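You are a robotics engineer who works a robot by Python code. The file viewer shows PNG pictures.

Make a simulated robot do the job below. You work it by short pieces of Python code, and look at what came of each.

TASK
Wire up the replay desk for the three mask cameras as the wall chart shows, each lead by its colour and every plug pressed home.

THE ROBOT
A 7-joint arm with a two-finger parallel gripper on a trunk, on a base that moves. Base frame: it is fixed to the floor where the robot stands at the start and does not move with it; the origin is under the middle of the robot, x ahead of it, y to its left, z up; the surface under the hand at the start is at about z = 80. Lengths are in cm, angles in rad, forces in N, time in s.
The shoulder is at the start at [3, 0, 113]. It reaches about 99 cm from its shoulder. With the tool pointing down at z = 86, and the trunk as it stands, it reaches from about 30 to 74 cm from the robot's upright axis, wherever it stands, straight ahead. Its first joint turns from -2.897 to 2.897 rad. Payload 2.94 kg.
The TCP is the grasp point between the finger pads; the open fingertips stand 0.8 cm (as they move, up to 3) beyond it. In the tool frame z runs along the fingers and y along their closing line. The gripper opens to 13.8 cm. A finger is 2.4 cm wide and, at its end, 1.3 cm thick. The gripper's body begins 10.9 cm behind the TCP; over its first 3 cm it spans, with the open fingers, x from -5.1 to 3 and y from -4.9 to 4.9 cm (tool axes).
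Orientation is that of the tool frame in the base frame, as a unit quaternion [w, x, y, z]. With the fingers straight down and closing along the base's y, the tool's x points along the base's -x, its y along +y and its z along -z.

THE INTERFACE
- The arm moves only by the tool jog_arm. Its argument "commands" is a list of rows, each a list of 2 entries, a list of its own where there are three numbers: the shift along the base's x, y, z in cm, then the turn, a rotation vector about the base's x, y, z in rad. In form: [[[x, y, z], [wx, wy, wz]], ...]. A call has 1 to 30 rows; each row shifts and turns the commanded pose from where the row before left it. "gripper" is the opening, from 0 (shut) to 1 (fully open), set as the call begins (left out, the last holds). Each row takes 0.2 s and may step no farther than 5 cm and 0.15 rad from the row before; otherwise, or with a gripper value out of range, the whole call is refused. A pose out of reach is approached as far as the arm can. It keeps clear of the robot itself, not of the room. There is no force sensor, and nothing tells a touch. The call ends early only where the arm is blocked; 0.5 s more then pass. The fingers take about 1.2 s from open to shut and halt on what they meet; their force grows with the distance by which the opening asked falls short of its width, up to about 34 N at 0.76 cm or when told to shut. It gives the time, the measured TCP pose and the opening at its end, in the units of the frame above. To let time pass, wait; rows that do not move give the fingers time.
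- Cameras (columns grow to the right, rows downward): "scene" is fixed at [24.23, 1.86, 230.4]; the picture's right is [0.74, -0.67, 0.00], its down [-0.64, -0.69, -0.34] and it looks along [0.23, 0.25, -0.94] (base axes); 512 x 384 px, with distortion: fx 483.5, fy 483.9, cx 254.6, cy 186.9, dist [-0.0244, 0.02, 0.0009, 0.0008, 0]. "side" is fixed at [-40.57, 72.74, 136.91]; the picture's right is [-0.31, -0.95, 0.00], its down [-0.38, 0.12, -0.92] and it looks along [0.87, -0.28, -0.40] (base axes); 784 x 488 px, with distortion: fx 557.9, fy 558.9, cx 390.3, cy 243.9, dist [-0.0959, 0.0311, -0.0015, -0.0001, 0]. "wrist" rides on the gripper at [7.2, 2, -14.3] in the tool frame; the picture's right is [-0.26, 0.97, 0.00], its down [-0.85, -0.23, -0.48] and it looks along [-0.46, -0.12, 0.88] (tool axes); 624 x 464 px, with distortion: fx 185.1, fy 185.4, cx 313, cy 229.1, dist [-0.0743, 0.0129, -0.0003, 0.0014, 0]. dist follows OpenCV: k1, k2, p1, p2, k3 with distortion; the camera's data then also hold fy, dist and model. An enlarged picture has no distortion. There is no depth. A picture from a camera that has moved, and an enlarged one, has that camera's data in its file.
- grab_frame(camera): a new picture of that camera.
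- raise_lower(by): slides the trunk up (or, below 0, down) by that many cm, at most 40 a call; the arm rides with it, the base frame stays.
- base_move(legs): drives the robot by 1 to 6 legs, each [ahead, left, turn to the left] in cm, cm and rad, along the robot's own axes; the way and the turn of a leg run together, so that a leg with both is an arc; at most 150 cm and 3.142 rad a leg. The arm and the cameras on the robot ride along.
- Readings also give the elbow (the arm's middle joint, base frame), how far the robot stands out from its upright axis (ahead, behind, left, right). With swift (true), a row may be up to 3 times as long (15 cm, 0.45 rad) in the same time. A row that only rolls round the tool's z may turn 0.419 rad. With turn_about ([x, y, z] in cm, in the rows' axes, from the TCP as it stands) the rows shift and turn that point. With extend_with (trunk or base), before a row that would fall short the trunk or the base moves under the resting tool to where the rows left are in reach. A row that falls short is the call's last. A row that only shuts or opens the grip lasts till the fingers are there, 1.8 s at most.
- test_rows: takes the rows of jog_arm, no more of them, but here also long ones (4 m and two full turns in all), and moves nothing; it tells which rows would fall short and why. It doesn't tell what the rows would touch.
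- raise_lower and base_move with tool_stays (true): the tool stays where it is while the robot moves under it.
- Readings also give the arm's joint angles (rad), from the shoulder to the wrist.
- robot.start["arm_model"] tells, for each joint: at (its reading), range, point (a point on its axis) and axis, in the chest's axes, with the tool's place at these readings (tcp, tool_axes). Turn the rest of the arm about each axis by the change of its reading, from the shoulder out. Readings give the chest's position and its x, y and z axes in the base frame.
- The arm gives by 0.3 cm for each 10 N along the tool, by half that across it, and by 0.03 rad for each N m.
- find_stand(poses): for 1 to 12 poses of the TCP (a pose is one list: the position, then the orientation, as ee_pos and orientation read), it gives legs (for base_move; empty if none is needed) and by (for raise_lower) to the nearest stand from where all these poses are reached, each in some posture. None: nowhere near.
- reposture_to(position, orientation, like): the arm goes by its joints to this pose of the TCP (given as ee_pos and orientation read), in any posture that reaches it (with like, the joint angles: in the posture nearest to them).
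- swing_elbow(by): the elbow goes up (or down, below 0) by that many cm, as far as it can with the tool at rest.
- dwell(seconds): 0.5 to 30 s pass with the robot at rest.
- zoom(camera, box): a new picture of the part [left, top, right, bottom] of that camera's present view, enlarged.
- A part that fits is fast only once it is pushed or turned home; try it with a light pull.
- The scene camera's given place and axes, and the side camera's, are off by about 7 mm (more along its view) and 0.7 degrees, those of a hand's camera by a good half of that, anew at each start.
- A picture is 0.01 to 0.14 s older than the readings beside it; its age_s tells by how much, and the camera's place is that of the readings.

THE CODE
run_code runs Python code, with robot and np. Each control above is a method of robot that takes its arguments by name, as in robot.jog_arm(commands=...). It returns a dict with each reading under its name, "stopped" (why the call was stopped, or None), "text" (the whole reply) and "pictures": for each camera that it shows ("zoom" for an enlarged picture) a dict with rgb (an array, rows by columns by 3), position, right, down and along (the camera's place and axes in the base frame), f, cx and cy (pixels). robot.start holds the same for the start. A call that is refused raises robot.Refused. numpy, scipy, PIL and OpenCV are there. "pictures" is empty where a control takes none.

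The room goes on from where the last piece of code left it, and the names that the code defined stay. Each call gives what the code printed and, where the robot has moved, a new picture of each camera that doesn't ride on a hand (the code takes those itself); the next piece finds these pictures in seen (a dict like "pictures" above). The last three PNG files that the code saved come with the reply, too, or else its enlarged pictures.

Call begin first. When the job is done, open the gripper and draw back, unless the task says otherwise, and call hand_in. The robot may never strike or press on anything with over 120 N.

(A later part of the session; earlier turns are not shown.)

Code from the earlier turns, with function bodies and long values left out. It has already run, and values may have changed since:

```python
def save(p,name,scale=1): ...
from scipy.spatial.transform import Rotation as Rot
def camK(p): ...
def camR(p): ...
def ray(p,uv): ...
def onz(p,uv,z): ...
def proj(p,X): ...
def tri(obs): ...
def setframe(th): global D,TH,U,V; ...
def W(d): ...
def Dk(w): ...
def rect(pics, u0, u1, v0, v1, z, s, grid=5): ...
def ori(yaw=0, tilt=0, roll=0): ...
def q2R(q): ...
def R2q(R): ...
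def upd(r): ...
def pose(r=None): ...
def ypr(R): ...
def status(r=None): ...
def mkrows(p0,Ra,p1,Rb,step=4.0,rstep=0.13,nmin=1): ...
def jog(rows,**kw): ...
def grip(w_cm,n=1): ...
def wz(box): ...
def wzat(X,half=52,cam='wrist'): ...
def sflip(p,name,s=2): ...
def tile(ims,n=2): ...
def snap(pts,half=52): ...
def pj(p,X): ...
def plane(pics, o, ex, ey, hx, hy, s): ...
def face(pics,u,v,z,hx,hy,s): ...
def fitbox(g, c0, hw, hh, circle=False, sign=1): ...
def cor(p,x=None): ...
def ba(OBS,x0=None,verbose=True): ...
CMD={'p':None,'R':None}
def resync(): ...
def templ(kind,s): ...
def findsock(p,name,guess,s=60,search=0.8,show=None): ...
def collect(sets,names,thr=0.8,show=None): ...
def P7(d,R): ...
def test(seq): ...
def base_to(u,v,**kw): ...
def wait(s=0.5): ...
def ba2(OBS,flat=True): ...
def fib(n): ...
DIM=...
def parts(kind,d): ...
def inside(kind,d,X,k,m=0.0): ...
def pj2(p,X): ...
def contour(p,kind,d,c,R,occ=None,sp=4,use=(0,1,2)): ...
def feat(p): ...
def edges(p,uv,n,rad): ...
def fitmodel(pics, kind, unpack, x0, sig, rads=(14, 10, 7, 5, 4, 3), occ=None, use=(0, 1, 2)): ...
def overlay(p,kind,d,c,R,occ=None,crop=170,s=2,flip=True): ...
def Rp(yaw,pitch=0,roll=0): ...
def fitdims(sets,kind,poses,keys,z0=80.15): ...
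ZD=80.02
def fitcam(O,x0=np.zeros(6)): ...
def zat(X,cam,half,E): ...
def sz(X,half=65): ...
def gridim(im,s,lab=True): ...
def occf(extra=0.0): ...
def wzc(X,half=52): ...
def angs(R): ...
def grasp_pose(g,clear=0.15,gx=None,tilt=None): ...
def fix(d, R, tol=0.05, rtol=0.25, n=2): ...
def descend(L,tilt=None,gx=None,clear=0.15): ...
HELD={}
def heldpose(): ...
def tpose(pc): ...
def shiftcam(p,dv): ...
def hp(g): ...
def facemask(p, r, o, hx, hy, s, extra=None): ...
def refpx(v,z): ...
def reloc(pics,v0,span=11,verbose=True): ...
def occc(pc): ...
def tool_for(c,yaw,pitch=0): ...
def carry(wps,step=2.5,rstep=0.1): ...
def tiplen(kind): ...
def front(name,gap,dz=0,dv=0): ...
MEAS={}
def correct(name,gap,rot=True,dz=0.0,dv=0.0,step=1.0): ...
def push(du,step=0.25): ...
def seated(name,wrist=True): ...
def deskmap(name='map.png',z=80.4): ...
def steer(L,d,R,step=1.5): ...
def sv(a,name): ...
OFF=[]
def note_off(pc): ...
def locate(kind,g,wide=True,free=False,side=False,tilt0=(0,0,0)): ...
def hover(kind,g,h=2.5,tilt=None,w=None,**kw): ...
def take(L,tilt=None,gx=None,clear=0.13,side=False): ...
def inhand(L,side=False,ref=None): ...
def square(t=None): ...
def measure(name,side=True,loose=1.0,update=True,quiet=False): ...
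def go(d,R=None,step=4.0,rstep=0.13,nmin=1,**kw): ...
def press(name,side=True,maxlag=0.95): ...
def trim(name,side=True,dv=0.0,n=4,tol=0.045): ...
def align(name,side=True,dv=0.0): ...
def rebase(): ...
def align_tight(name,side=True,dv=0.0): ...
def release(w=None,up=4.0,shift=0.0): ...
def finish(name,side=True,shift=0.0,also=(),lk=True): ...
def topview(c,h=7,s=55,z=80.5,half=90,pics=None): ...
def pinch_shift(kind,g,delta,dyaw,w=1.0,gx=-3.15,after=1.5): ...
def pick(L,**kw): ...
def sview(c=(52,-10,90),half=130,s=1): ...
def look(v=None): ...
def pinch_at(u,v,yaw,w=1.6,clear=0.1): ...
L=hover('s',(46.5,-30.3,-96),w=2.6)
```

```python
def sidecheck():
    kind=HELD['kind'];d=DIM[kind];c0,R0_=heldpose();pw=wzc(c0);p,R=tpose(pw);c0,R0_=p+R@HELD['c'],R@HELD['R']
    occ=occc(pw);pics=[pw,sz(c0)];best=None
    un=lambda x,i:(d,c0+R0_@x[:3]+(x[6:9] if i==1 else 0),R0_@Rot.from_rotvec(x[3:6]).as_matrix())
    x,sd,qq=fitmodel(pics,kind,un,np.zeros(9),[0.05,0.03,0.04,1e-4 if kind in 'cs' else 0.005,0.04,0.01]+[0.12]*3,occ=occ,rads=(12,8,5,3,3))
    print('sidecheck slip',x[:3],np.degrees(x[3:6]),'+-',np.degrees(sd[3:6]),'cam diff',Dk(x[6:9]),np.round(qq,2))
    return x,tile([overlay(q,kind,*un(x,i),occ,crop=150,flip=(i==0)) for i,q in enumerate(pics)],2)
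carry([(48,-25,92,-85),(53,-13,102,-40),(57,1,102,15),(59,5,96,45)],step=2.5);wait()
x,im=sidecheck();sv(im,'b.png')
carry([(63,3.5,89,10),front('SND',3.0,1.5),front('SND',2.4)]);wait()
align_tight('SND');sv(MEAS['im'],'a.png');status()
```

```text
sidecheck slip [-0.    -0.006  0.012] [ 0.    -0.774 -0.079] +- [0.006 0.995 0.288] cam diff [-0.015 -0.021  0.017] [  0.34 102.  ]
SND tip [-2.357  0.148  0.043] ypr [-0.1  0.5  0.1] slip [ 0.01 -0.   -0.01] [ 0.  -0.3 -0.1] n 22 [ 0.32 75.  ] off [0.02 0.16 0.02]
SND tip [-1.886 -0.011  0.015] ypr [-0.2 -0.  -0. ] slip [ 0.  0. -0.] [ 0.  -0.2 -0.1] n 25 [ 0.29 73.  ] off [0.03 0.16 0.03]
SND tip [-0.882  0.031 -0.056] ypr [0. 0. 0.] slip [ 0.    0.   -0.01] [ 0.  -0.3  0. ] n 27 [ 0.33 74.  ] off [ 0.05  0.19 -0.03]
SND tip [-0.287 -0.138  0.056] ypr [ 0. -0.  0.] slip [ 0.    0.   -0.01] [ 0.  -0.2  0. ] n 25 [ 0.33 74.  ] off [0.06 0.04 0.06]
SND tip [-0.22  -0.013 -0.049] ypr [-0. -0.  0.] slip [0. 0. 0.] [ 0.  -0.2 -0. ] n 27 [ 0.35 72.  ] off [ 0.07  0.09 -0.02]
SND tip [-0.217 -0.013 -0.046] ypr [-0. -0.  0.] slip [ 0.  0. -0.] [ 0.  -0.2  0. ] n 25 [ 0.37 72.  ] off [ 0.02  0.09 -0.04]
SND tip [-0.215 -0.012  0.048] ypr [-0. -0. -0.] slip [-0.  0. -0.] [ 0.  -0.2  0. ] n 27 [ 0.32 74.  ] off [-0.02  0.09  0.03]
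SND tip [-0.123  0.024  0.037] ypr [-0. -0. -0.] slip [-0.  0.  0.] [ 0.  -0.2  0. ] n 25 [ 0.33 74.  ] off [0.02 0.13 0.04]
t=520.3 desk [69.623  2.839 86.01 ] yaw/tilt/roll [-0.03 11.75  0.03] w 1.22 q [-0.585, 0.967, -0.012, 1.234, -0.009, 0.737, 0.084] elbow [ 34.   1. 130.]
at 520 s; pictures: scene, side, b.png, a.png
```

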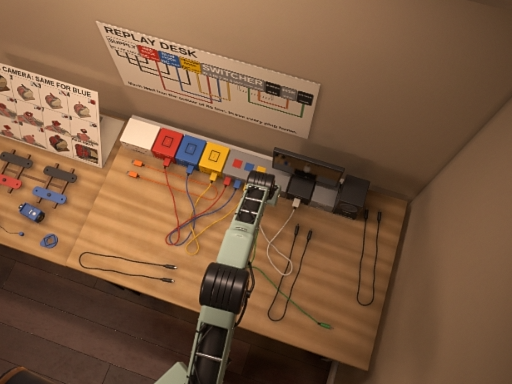

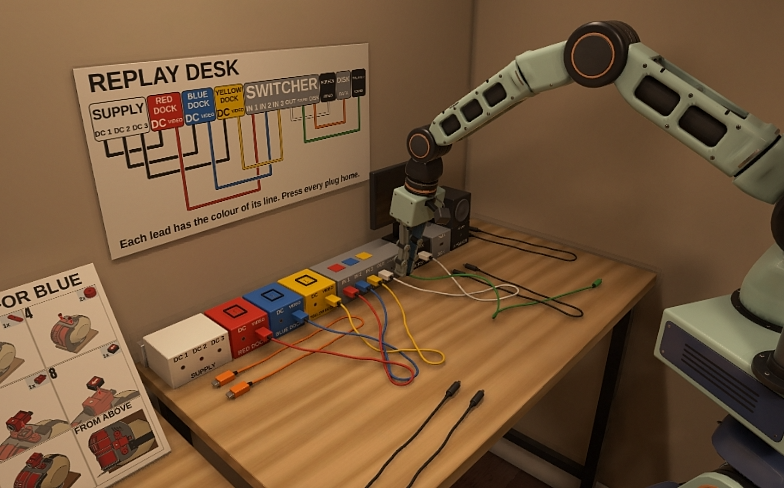

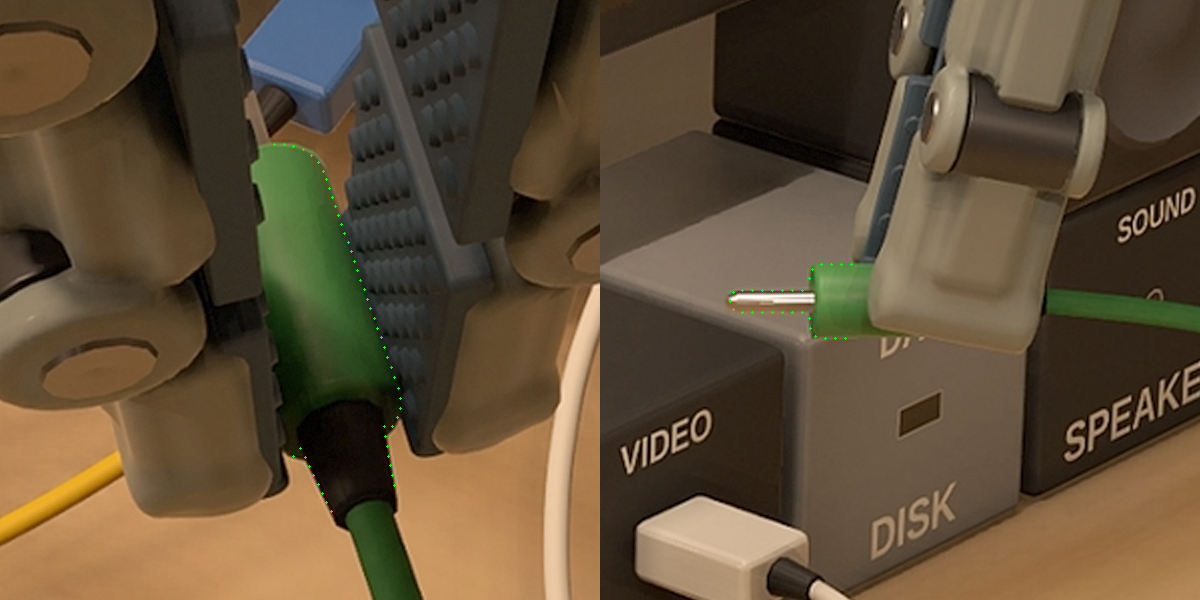

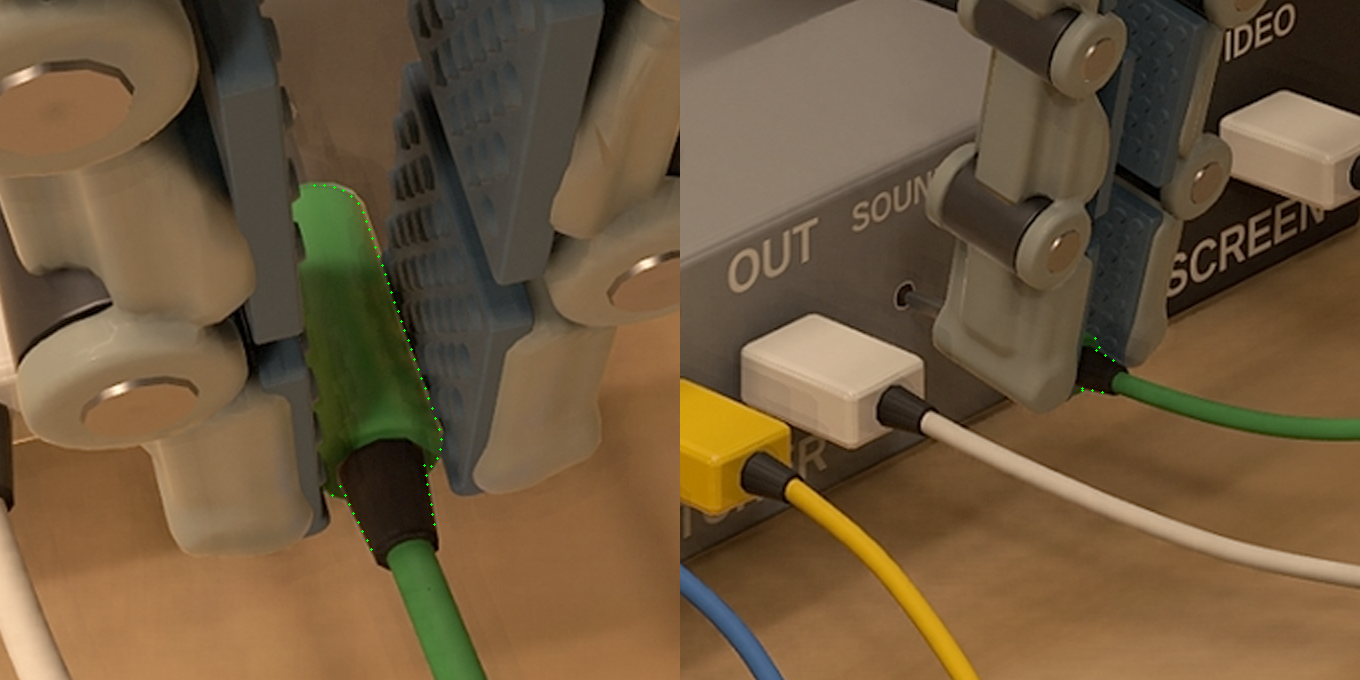

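```python
go(Dk(CMD['p'])+[0.03,0,-0.03]);wait();measure('SND');MEAS['base']=MEAS['off'].copy()
finish('SND',shift=-0.03,also=('OUT',))
```

```text
SND tip [-0.09  -0.074  0.034] ypr [-0. -0.  0.] slip [ 0.01  0.   -0.  ] [-0.  -0.2 -0. ] n 23 [ 0.35 71.  ] off [0.02 0.03 0.07]
SND tip [0.273 0.018 0.032] ypr [-0.   0.1  0.1] slip [ 0. -0. -0.] [ 0.  -0.3 -0.1] n 24 [ 0.41 72.  ] off [-0.01  0.13  0.07]
SND tip [0.574 0.011 0.032] ypr [-0.1  0.   0.1] slip [ 0.01 -0.   -0.  ] [ 0.  -0.3 -0.2] n 20 [ 0.48 71.  ] off [-0.06  0.12  0.07]
SND tip [0.761 0.003 0.033] ypr [-0.  -0.4  0.1] slip [-0. -0. -0.] [ 0.  -0.3 -0.2] n 23 [ 0.48 74.  ] off [-0.21  0.11  0.1 ]
SND tip [0.89  0.004 0.026] ypr [-0.2 -0.7  0. ] slip [0. 0. 0.] [ 0.  -0.3 -0.3] n 24 [ 0.5 74. ] off [-0.41  0.12  0.11]
SND tip [1.233 0.001 0.011] ypr [-0.2 -0.6  0. ] slip [ 0. -0. -0.] [ 0.  -0.3 -0.2] n 19 [ 0.5 74. ] off [-0.43  0.13  0.09]
SND tip [ 1.37   0.005 -0.052] ypr [-0.  -1.   0.1] slip [-0.01  0.   -0.01] [ 0.  -0.2 -0.2] n 21 [ 0.39 67.  ] off [-0.62  0.12  0.07]
SND tip [ 1.372  0.005 -0.048] ypr [-0.  -0.3  0.1] slip [ 0.    0.   -0.01] [ 0.  -0.2 -0.1] n 21 [ 0.36 67.  ] off [0.11 0.12 0.04]
depth 1.370, under light pull 1.372 (lag -0.08) True
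opened 1.54 1.3999999999999773
SND body offset from home (u,v,z) [ 0.076  0.015 -0.005] ypr [0.1 0.5 0. ] [  0.23 105.  ]
OUT body offset from home (u,v,z) [-0.003  0.011  0.008] ypr [ 0.2  0.6 -1.7] [  0.42 157.  ]
at 539 s; pictures: scene, side, a.png, map.png
```

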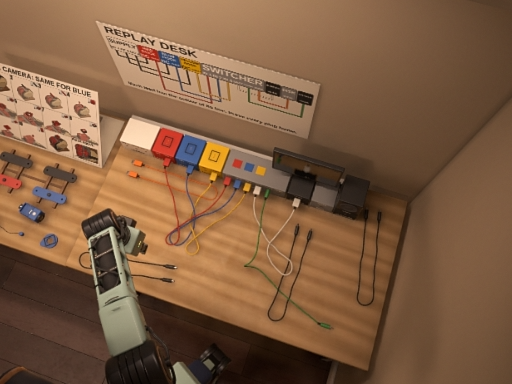

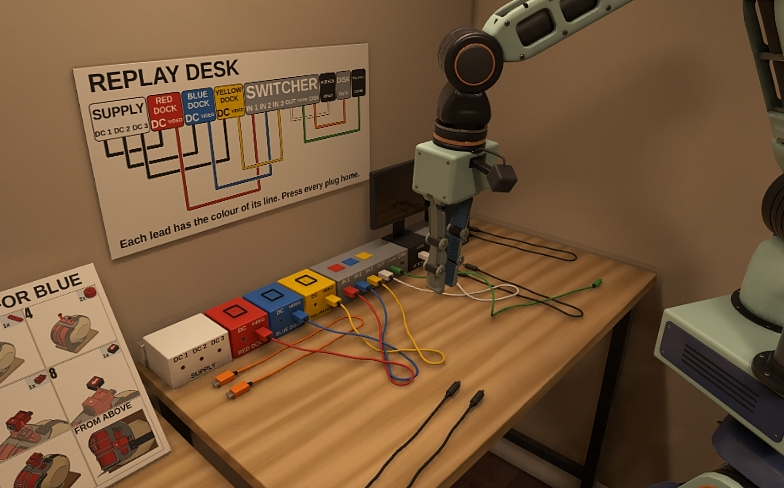

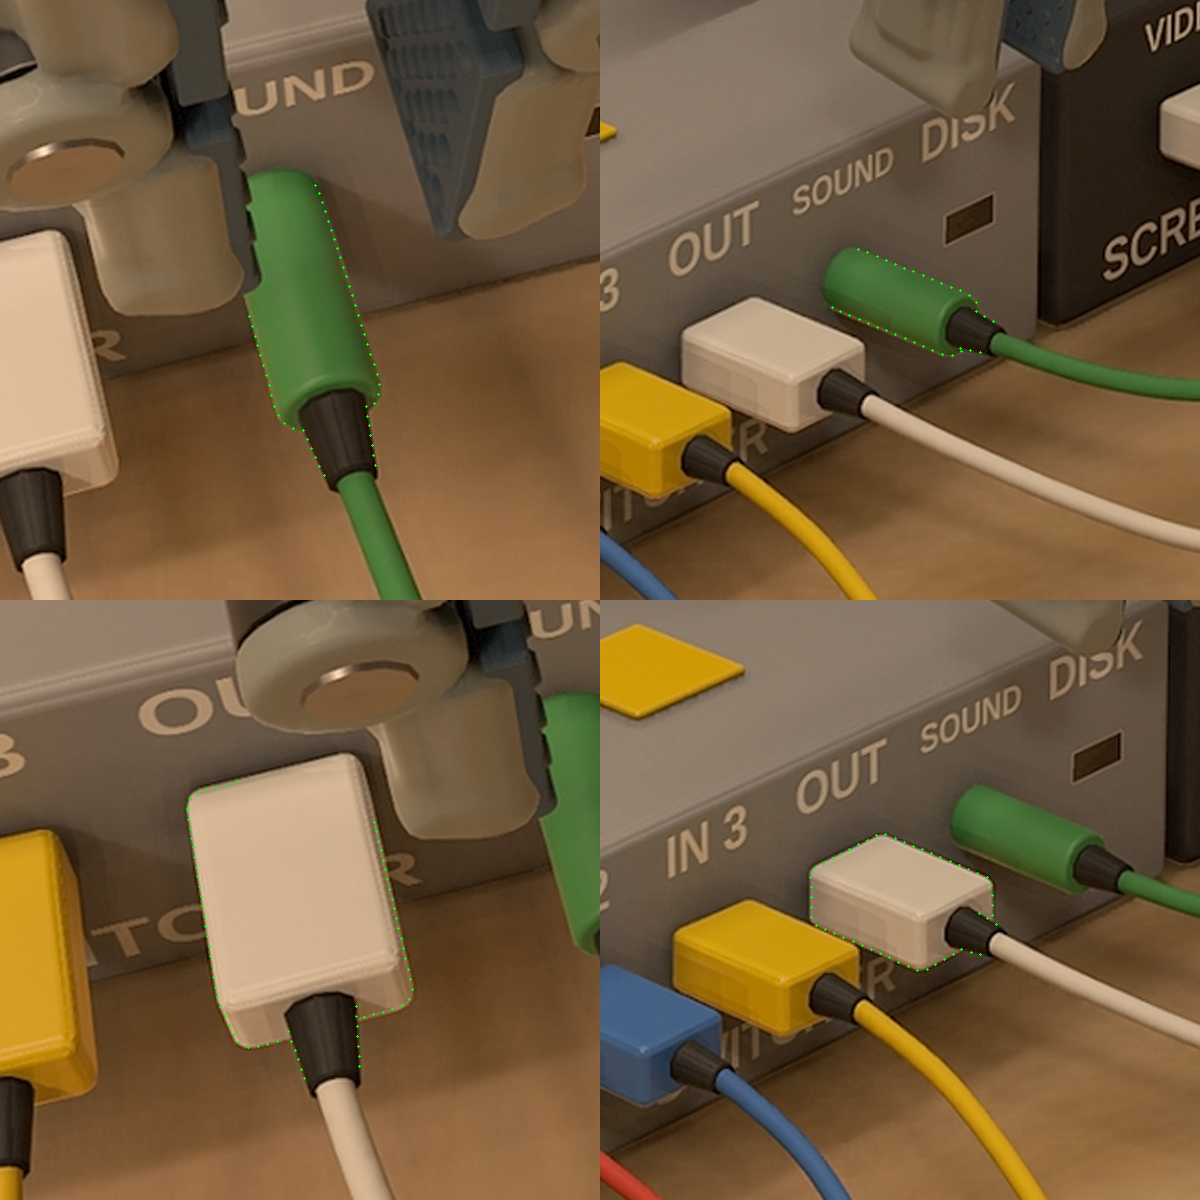

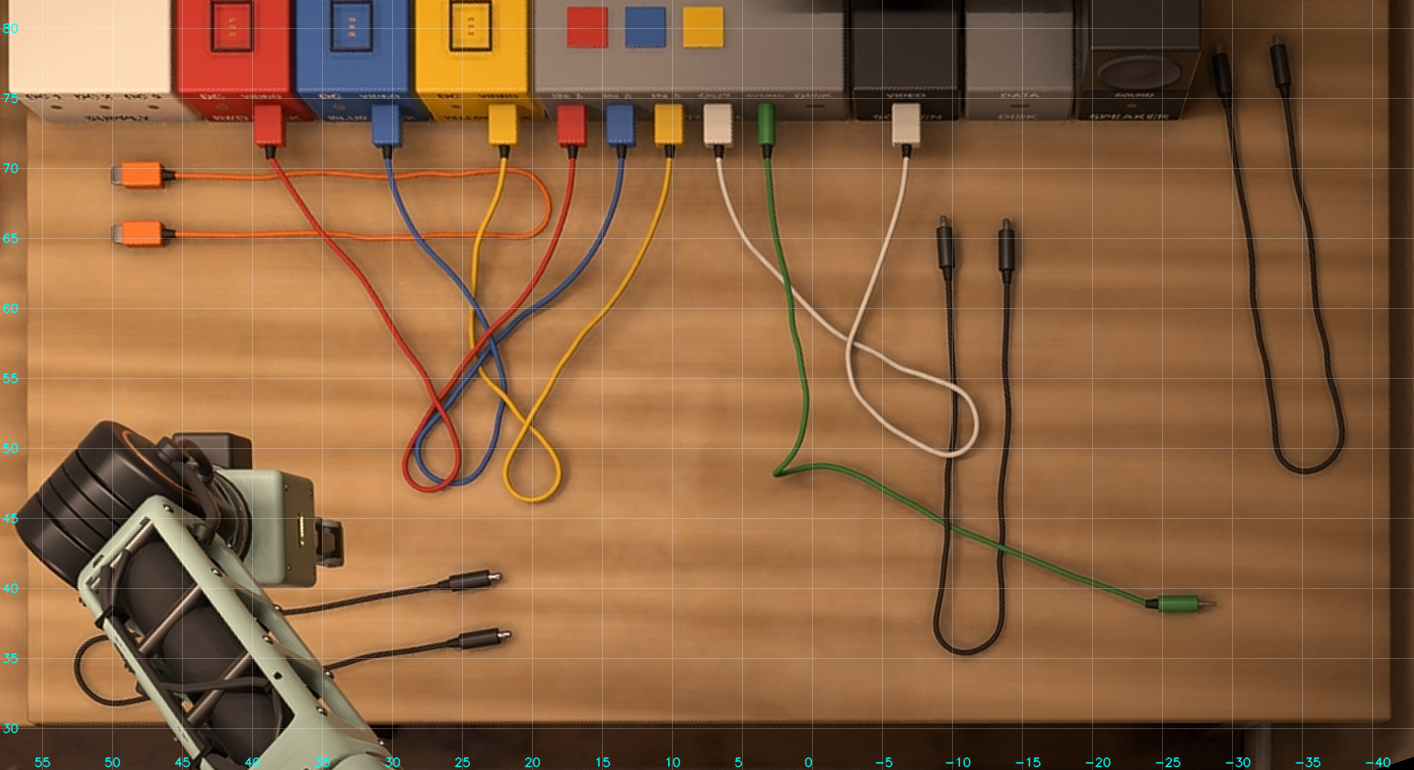

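```python
go([52,5,100],ori(0,12))
L=hover('c',(64.2,-9.4,2),w=2.4);sv(L['im'],'a.png')
pick(L,side=True,clear=0.1)
carry([(62,-13,88,-10,10),(57,-19,96,-20,20),(48,-19,104,-20,30)],step=2);wait(1)
sv(sview((48,-12,88),130,2),'c.png');status()
```

```text
plug u 64.36 v -9.57 yaw 4.2 dz -0.00 pitch -0.0 roll 0.0 score 0.87 off [0.151 0.309 0.017]
plug u 64.30 v -9.57 yaw 4.3 dz -0.00 pitch -0.0 roll 0.0 score 0.81 off [ 0.002  0.244 -0.011]
plug u 64.34 v -9.54 yaw 4.1 dz -0.00 pitch -0.0 roll 0.0 score 0.73 off [ 0.145  0.289 -0.045]
in hand [-0.435  0.033  2.796] world [64.373 -9.55  80.602] ypr [ 4.093 -0.012  0.   ] tool [ 4.014 12.156  0.035] [ 0.29 68.  ] w 1.22
in hand [-0.423  0.026  2.788] world [64.354 -9.567 83.102] ypr [ 4.071  0.143 -0.025] tool [ 4.104 12.189  0.01 ] [ 0.42 79.  ] w 1.22
pitch in jaws 12.0, tool tilt 12.2
t=555.1 desk [ 46.031 -18.287 105.87 ] yaw/tilt/roll [-19.84  41.99  -0.13] w 1.22 q [-0.307, -0.045, -0.168, 2.428, 0.129, 0.026, -0.148] elbow [  4.  -3. 149.]
at 555 s; pictures: scene, side, a.png, b.png, c.png
```

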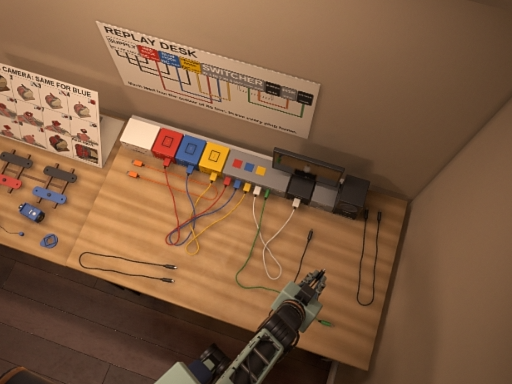

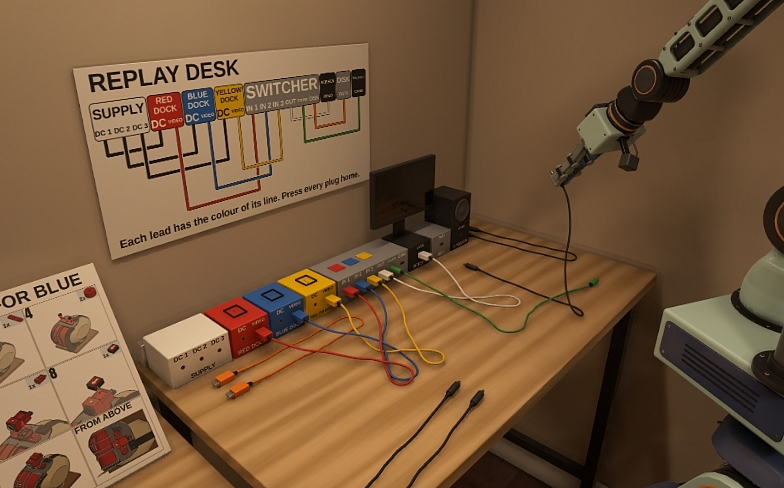

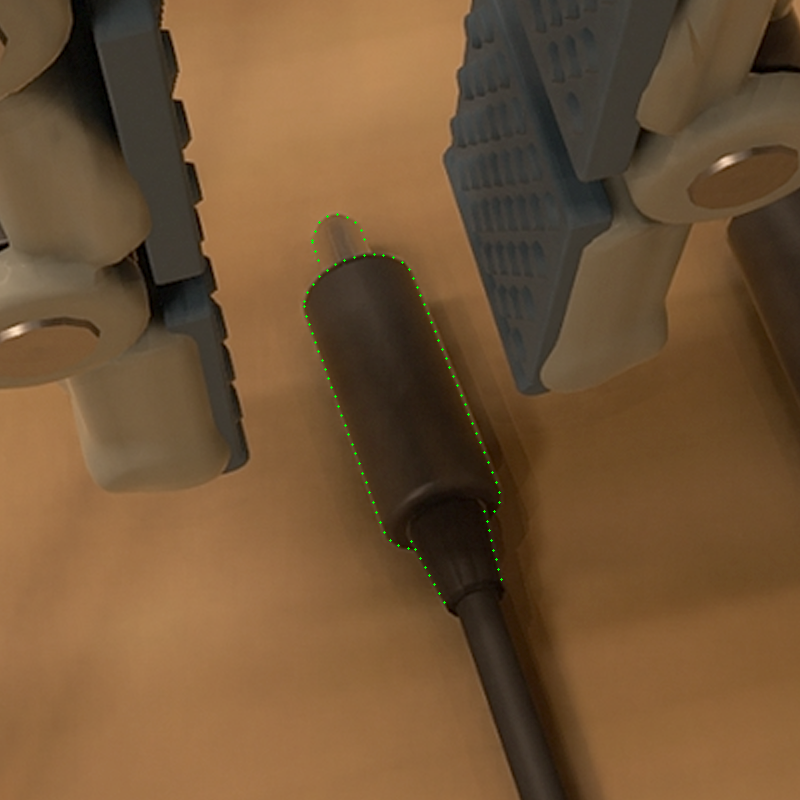

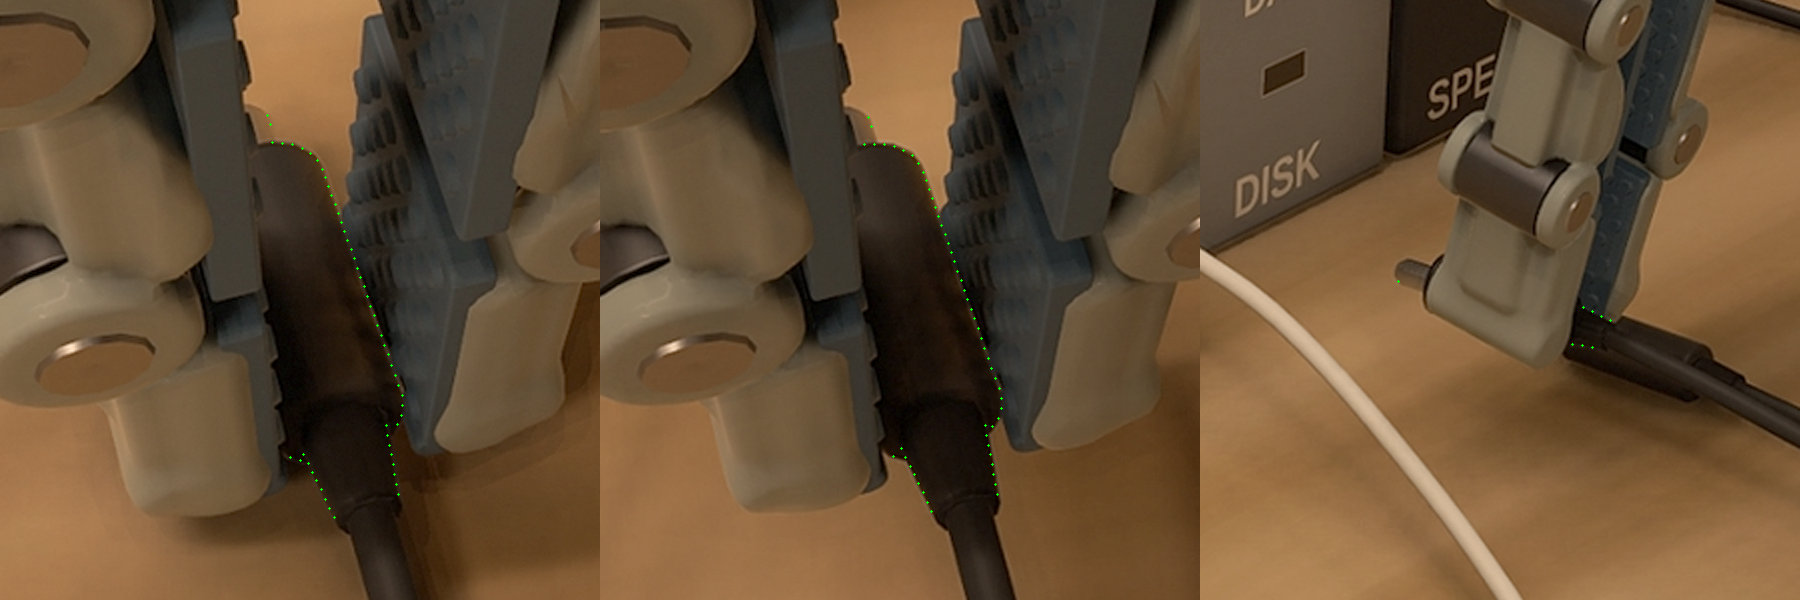

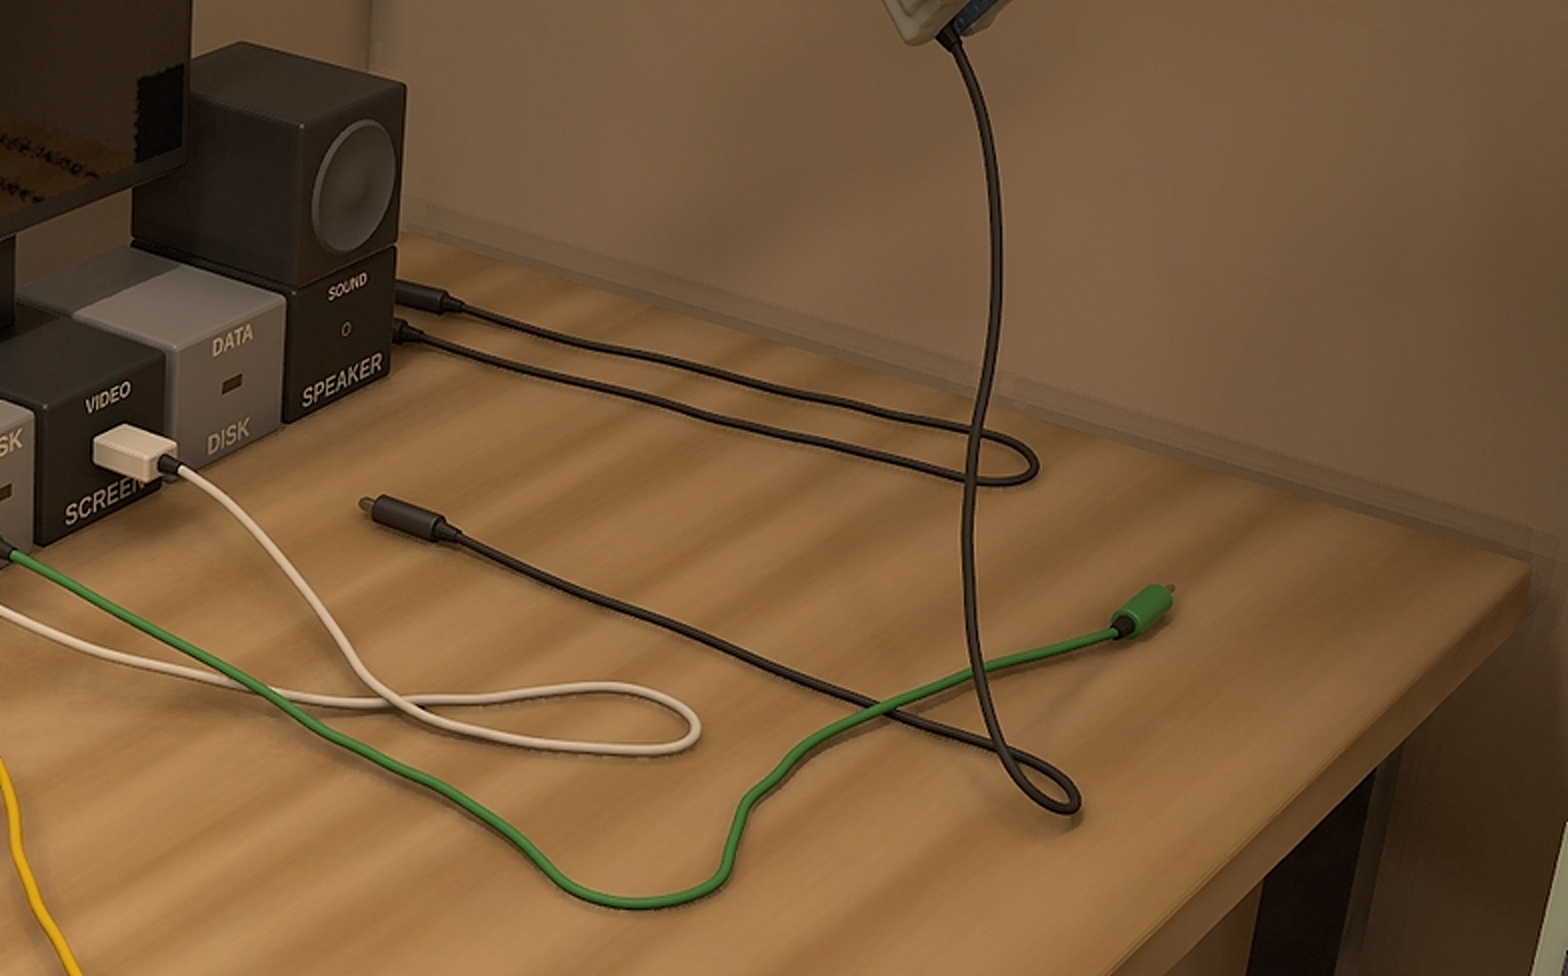

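```python
def place(u,v,yaw,w=None):
    kind=HELD['kind'];z=ZD+DIM[kind]['H']/2
    carry([(u,v,z+2.0,yaw)],step=1.5);wait();OFF.clear()
    note_off(wzc(heldpose()[0]));d,R=tool_for([u,v,z+0.7],yaw);go(d-Dk(np.mean(OFF,0)),R,step=1);wait()
    note_off(wzc(heldpose()[0]));d,R=tool_for([u,v,z+0.05],yaw);go(d-Dk(np.mean(OFF,0)),R,step=0.4);wait()
    grip(w or DIM[kind]['W']+1.0);go(Dk(CMD['p'])+[0,0,3],step=1);go(Dk(CMD['p'])+[0,0,5],step=2.5);OFF.clear()
carry([(46,-15,103,-5,5),(43,-6,100,30,0),(39,5,92,70),(37,12,85,88)],step=2);status()
place(37,13,88)
look()
```

```text
t=560.8 desk [36.86 10.65 87.71] yaw/tilt/roll [87.79 12.25  0.24] w 1.22 q [-0.562, 0.403, 0.152, 2.307, 0.384, 0.414, -1.686] elbow [ 19.  -0. 145.]
at 572 s; pictures: scene, side, map.png
```

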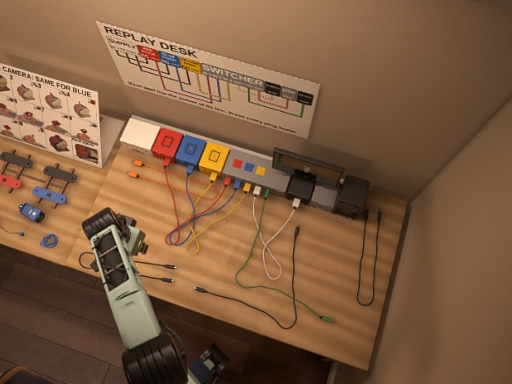

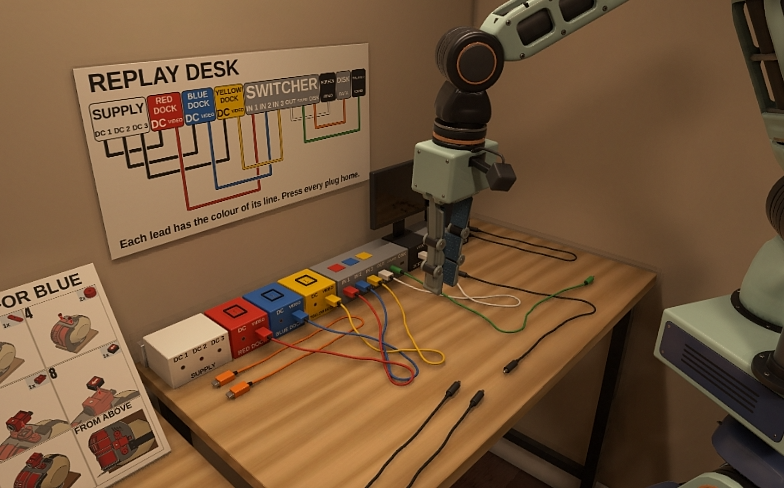

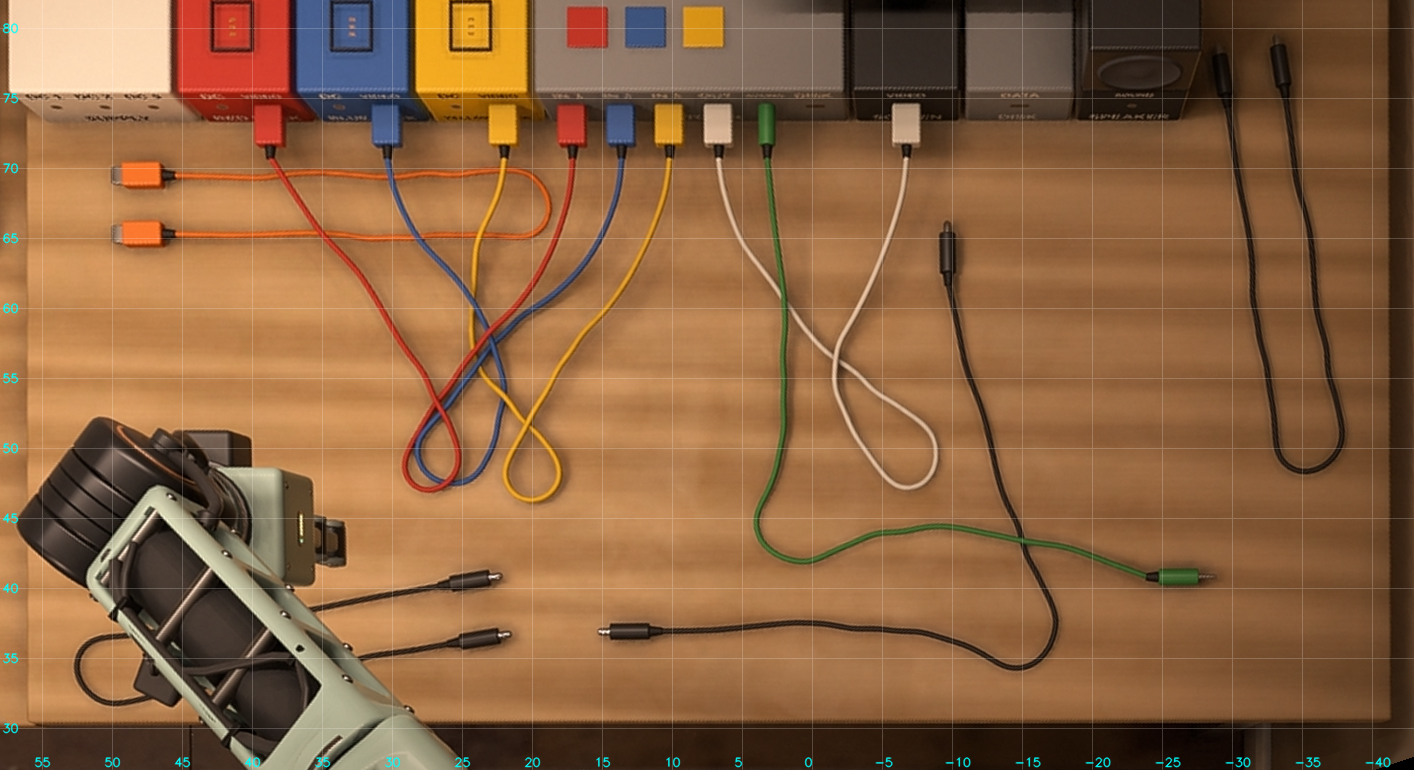

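```python
go([46,0,100],ori(-40,10))
L=hover('s',(40.85,-26.2,-89),w=2.6);sv(L['im'],'a.png')
pick(L,clear=0.1)
carry([(43,-22,90,-70),(50,-10,99,-20),(55,2,96,25),(57,7,87,35)],step=2.2)
place(57.5,7.8,35)
look()
```

```text
plug u 40.84 v -26.08 yaw -89.7 dz -0.00 pitch 0.0 roll -0.0 score 0.95 off [ 0.035 -0.182  0.048]
plug u 40.92 v -26.01 yaw -89.6 dz -0.00 pitch 0.0 roll 0.0 score 0.98 off [ 0.08  -0.158 -0.004]
plug u 40.96 v -26.06 yaw -89.6 dz 0.00 pitch 0.1 roll 0.0 score 0.98 off [-0.045 -0.207  0.011]
in hand [-0.483  0.028  2.793] world [ 40.952 -26.109  80.61 ] ypr [-89.695   0.115   0.   ] tool [-89.402  12.224  -0.383] [ 0.22 62.  ] w 1.2
in hand [-0.486  0.03   2.793] world [ 40.731 -26.126  83.149] ypr [-89.702   0.091  -0.022] tool [-89.458  12.189  -0.405] [ 0.2 62. ] w 1.2
pitch in jaws 12.1, tool tilt 12.2
at 599 s; pictures: scene, side, a.png, b.png, map.png
```

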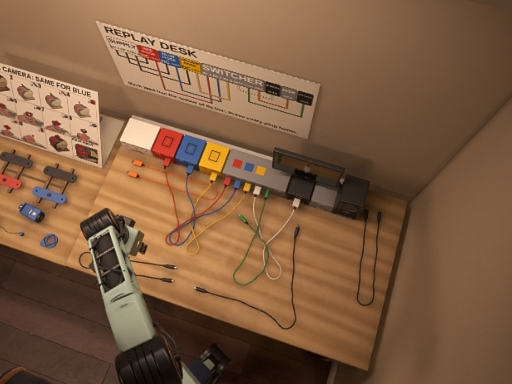

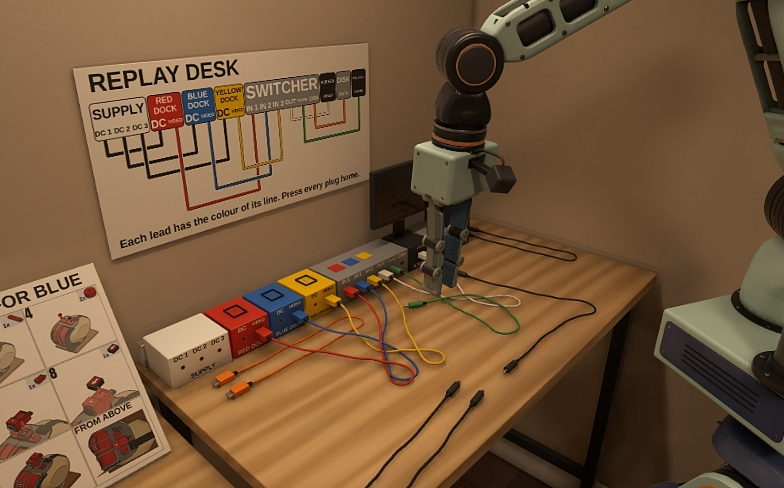

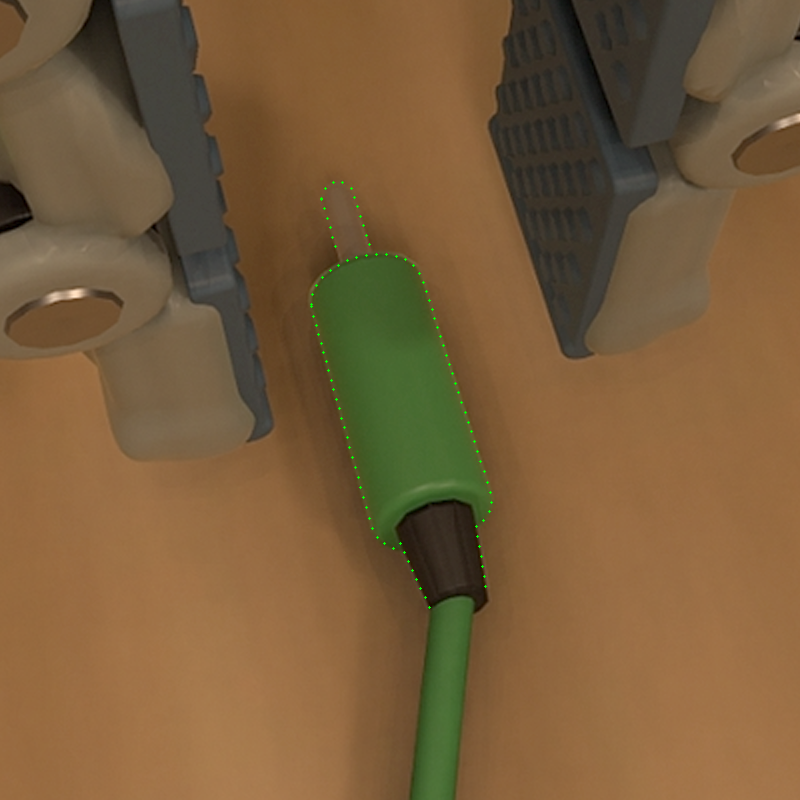

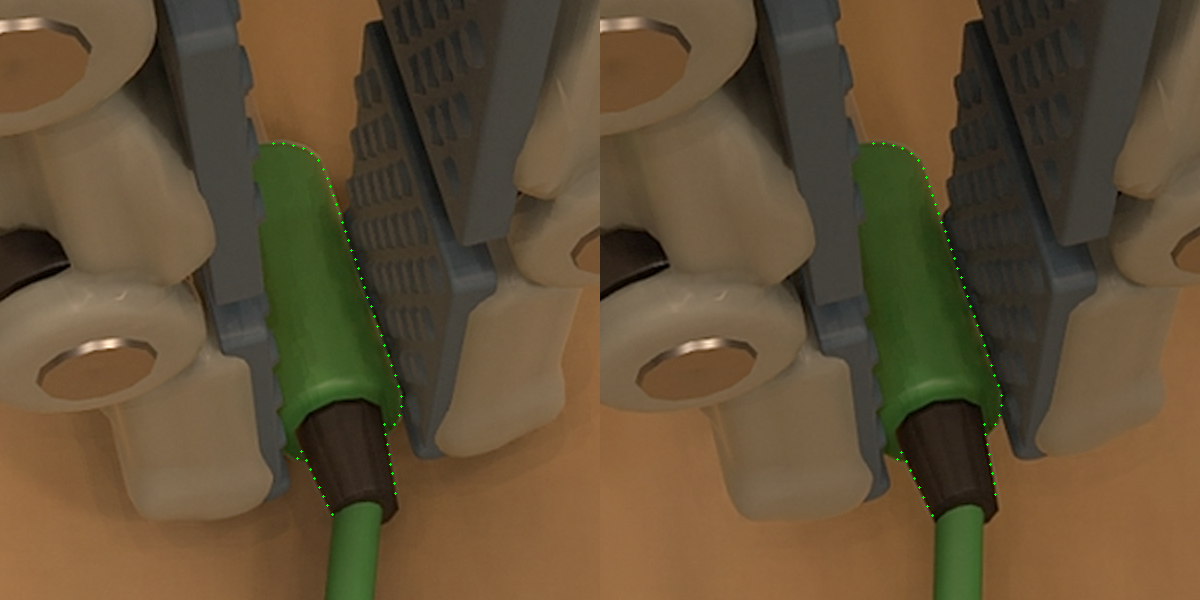

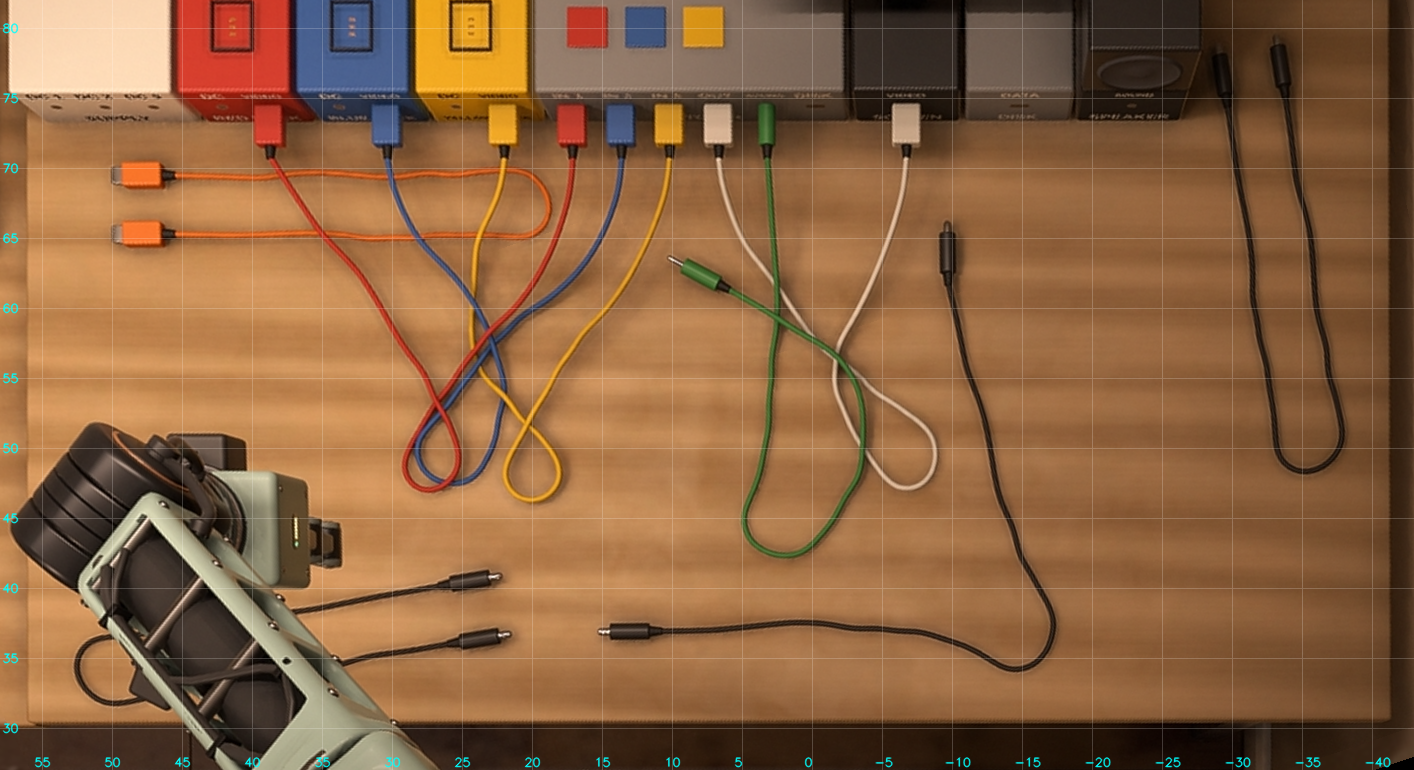

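```python
go([52,5,100],ori(0,12))
L=hover('c',(64.0,-9.6,0),w=2.4)
pick(L,clear=0.1)
carry([(60,-11,90,0),(51,-12,103,10),(43,-5,112,40),(43,12,114,45),(47,24,106,45),(54,25,97,45)],step=2.5);wait()
x,im=sidecheck();sv(im,'c.png')
carry([(63,24.75,89,10),front('YDC',3.0,1.5),front('YDC',2.4)]);wait()
align_tight('YDC');sv(MEAS['im'],'a.png');status()
```

```text
plug u 63.90 v -9.69 yaw 1.1 dz -0.00 pitch 0.0 roll -0.0 score 0.90 off [-0.055  0.215  0.071]
plug u 63.95 v -9.63 yaw 1.3 dz -0.00 pitch 0.1 roll -0.0 score 0.91 off [-0.062  0.233  0.174]
plug u 63.83 v -9.69 yaw 1.3 dz -0.00 pitch -0.1 roll -0.0 score 0.81 off [-0.016  0.056  0.203]
in hand [-0.47   0.03   2.824] world [63.875 -9.663 80.601] ypr [ 1.154 -0.076 -0.   ] tool [ 1.064 12.091  0.039] [ 0.27 66.  ] w 1.2
in hand [-0.466  0.025  2.82 ] world [63.849 -9.586 83.03 ] ypr [ 0.906 -0.026 -0.061] tool [ 1.014 12.063 -0.022] [ 0.3 67. ] w 1.2
pitch in jaws 12.1, tool tilt 12.1
sidecheck slip [-0.002 -0.004 -0.006] [ 0.    -0.188 -0.197] +- [0.006 1.081 0.273] cam diff [-0.018  0.041 -0.08 ] [  0.43 102.  ]
YDC tip [-2.489 -0.025  0.016] ypr [0.1 0.4 0.2] slip [-0.    0.   -0.01] [ 0.  -0.2 -0.1] n 33 [ 0.36 82.  ] off [-0.1  -0.04  0.01]
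YDC tip [-1.836  0.021  0.039] ypr [0.  0.6 0.1] slip [ 0.02 -0.   -0.  ] [ 0.  -0.3 -0.1] n 33 [ 0.55 82.  ] off [-0.06 -0.01  0.04]
YDC tip [-0.913  0.088 -0.061] ypr [0.4 0.4 0.1] slip [-0.    0.02 -0.01] [ 0.  -0.1  0.3] n 31 [ 0.58 81.  ] off [-0.07  0.02 -0.05]
YDC tip [-0.248  0.018 -0.036] ypr [0.2 0.6 0.1] slip [ 0.   -0.01 -0.  ] [ 0.  -0.3 -0. ] n 31 [ 0.6 82. ] off [-0.02  0.03 -0.06]
t=630.3 desk [69.896 24.566 85.95 ] yaw/tilt/roll [ 0.23 12.36  0.08] w 1.2 q [-0.85, 1.145, 0.134, 0.88, -0.251, 0.934, 0.52] elbow [ 34.  10. 125.]
at 631 s; pictures: scene, side, b.png, c.png, a.png
```

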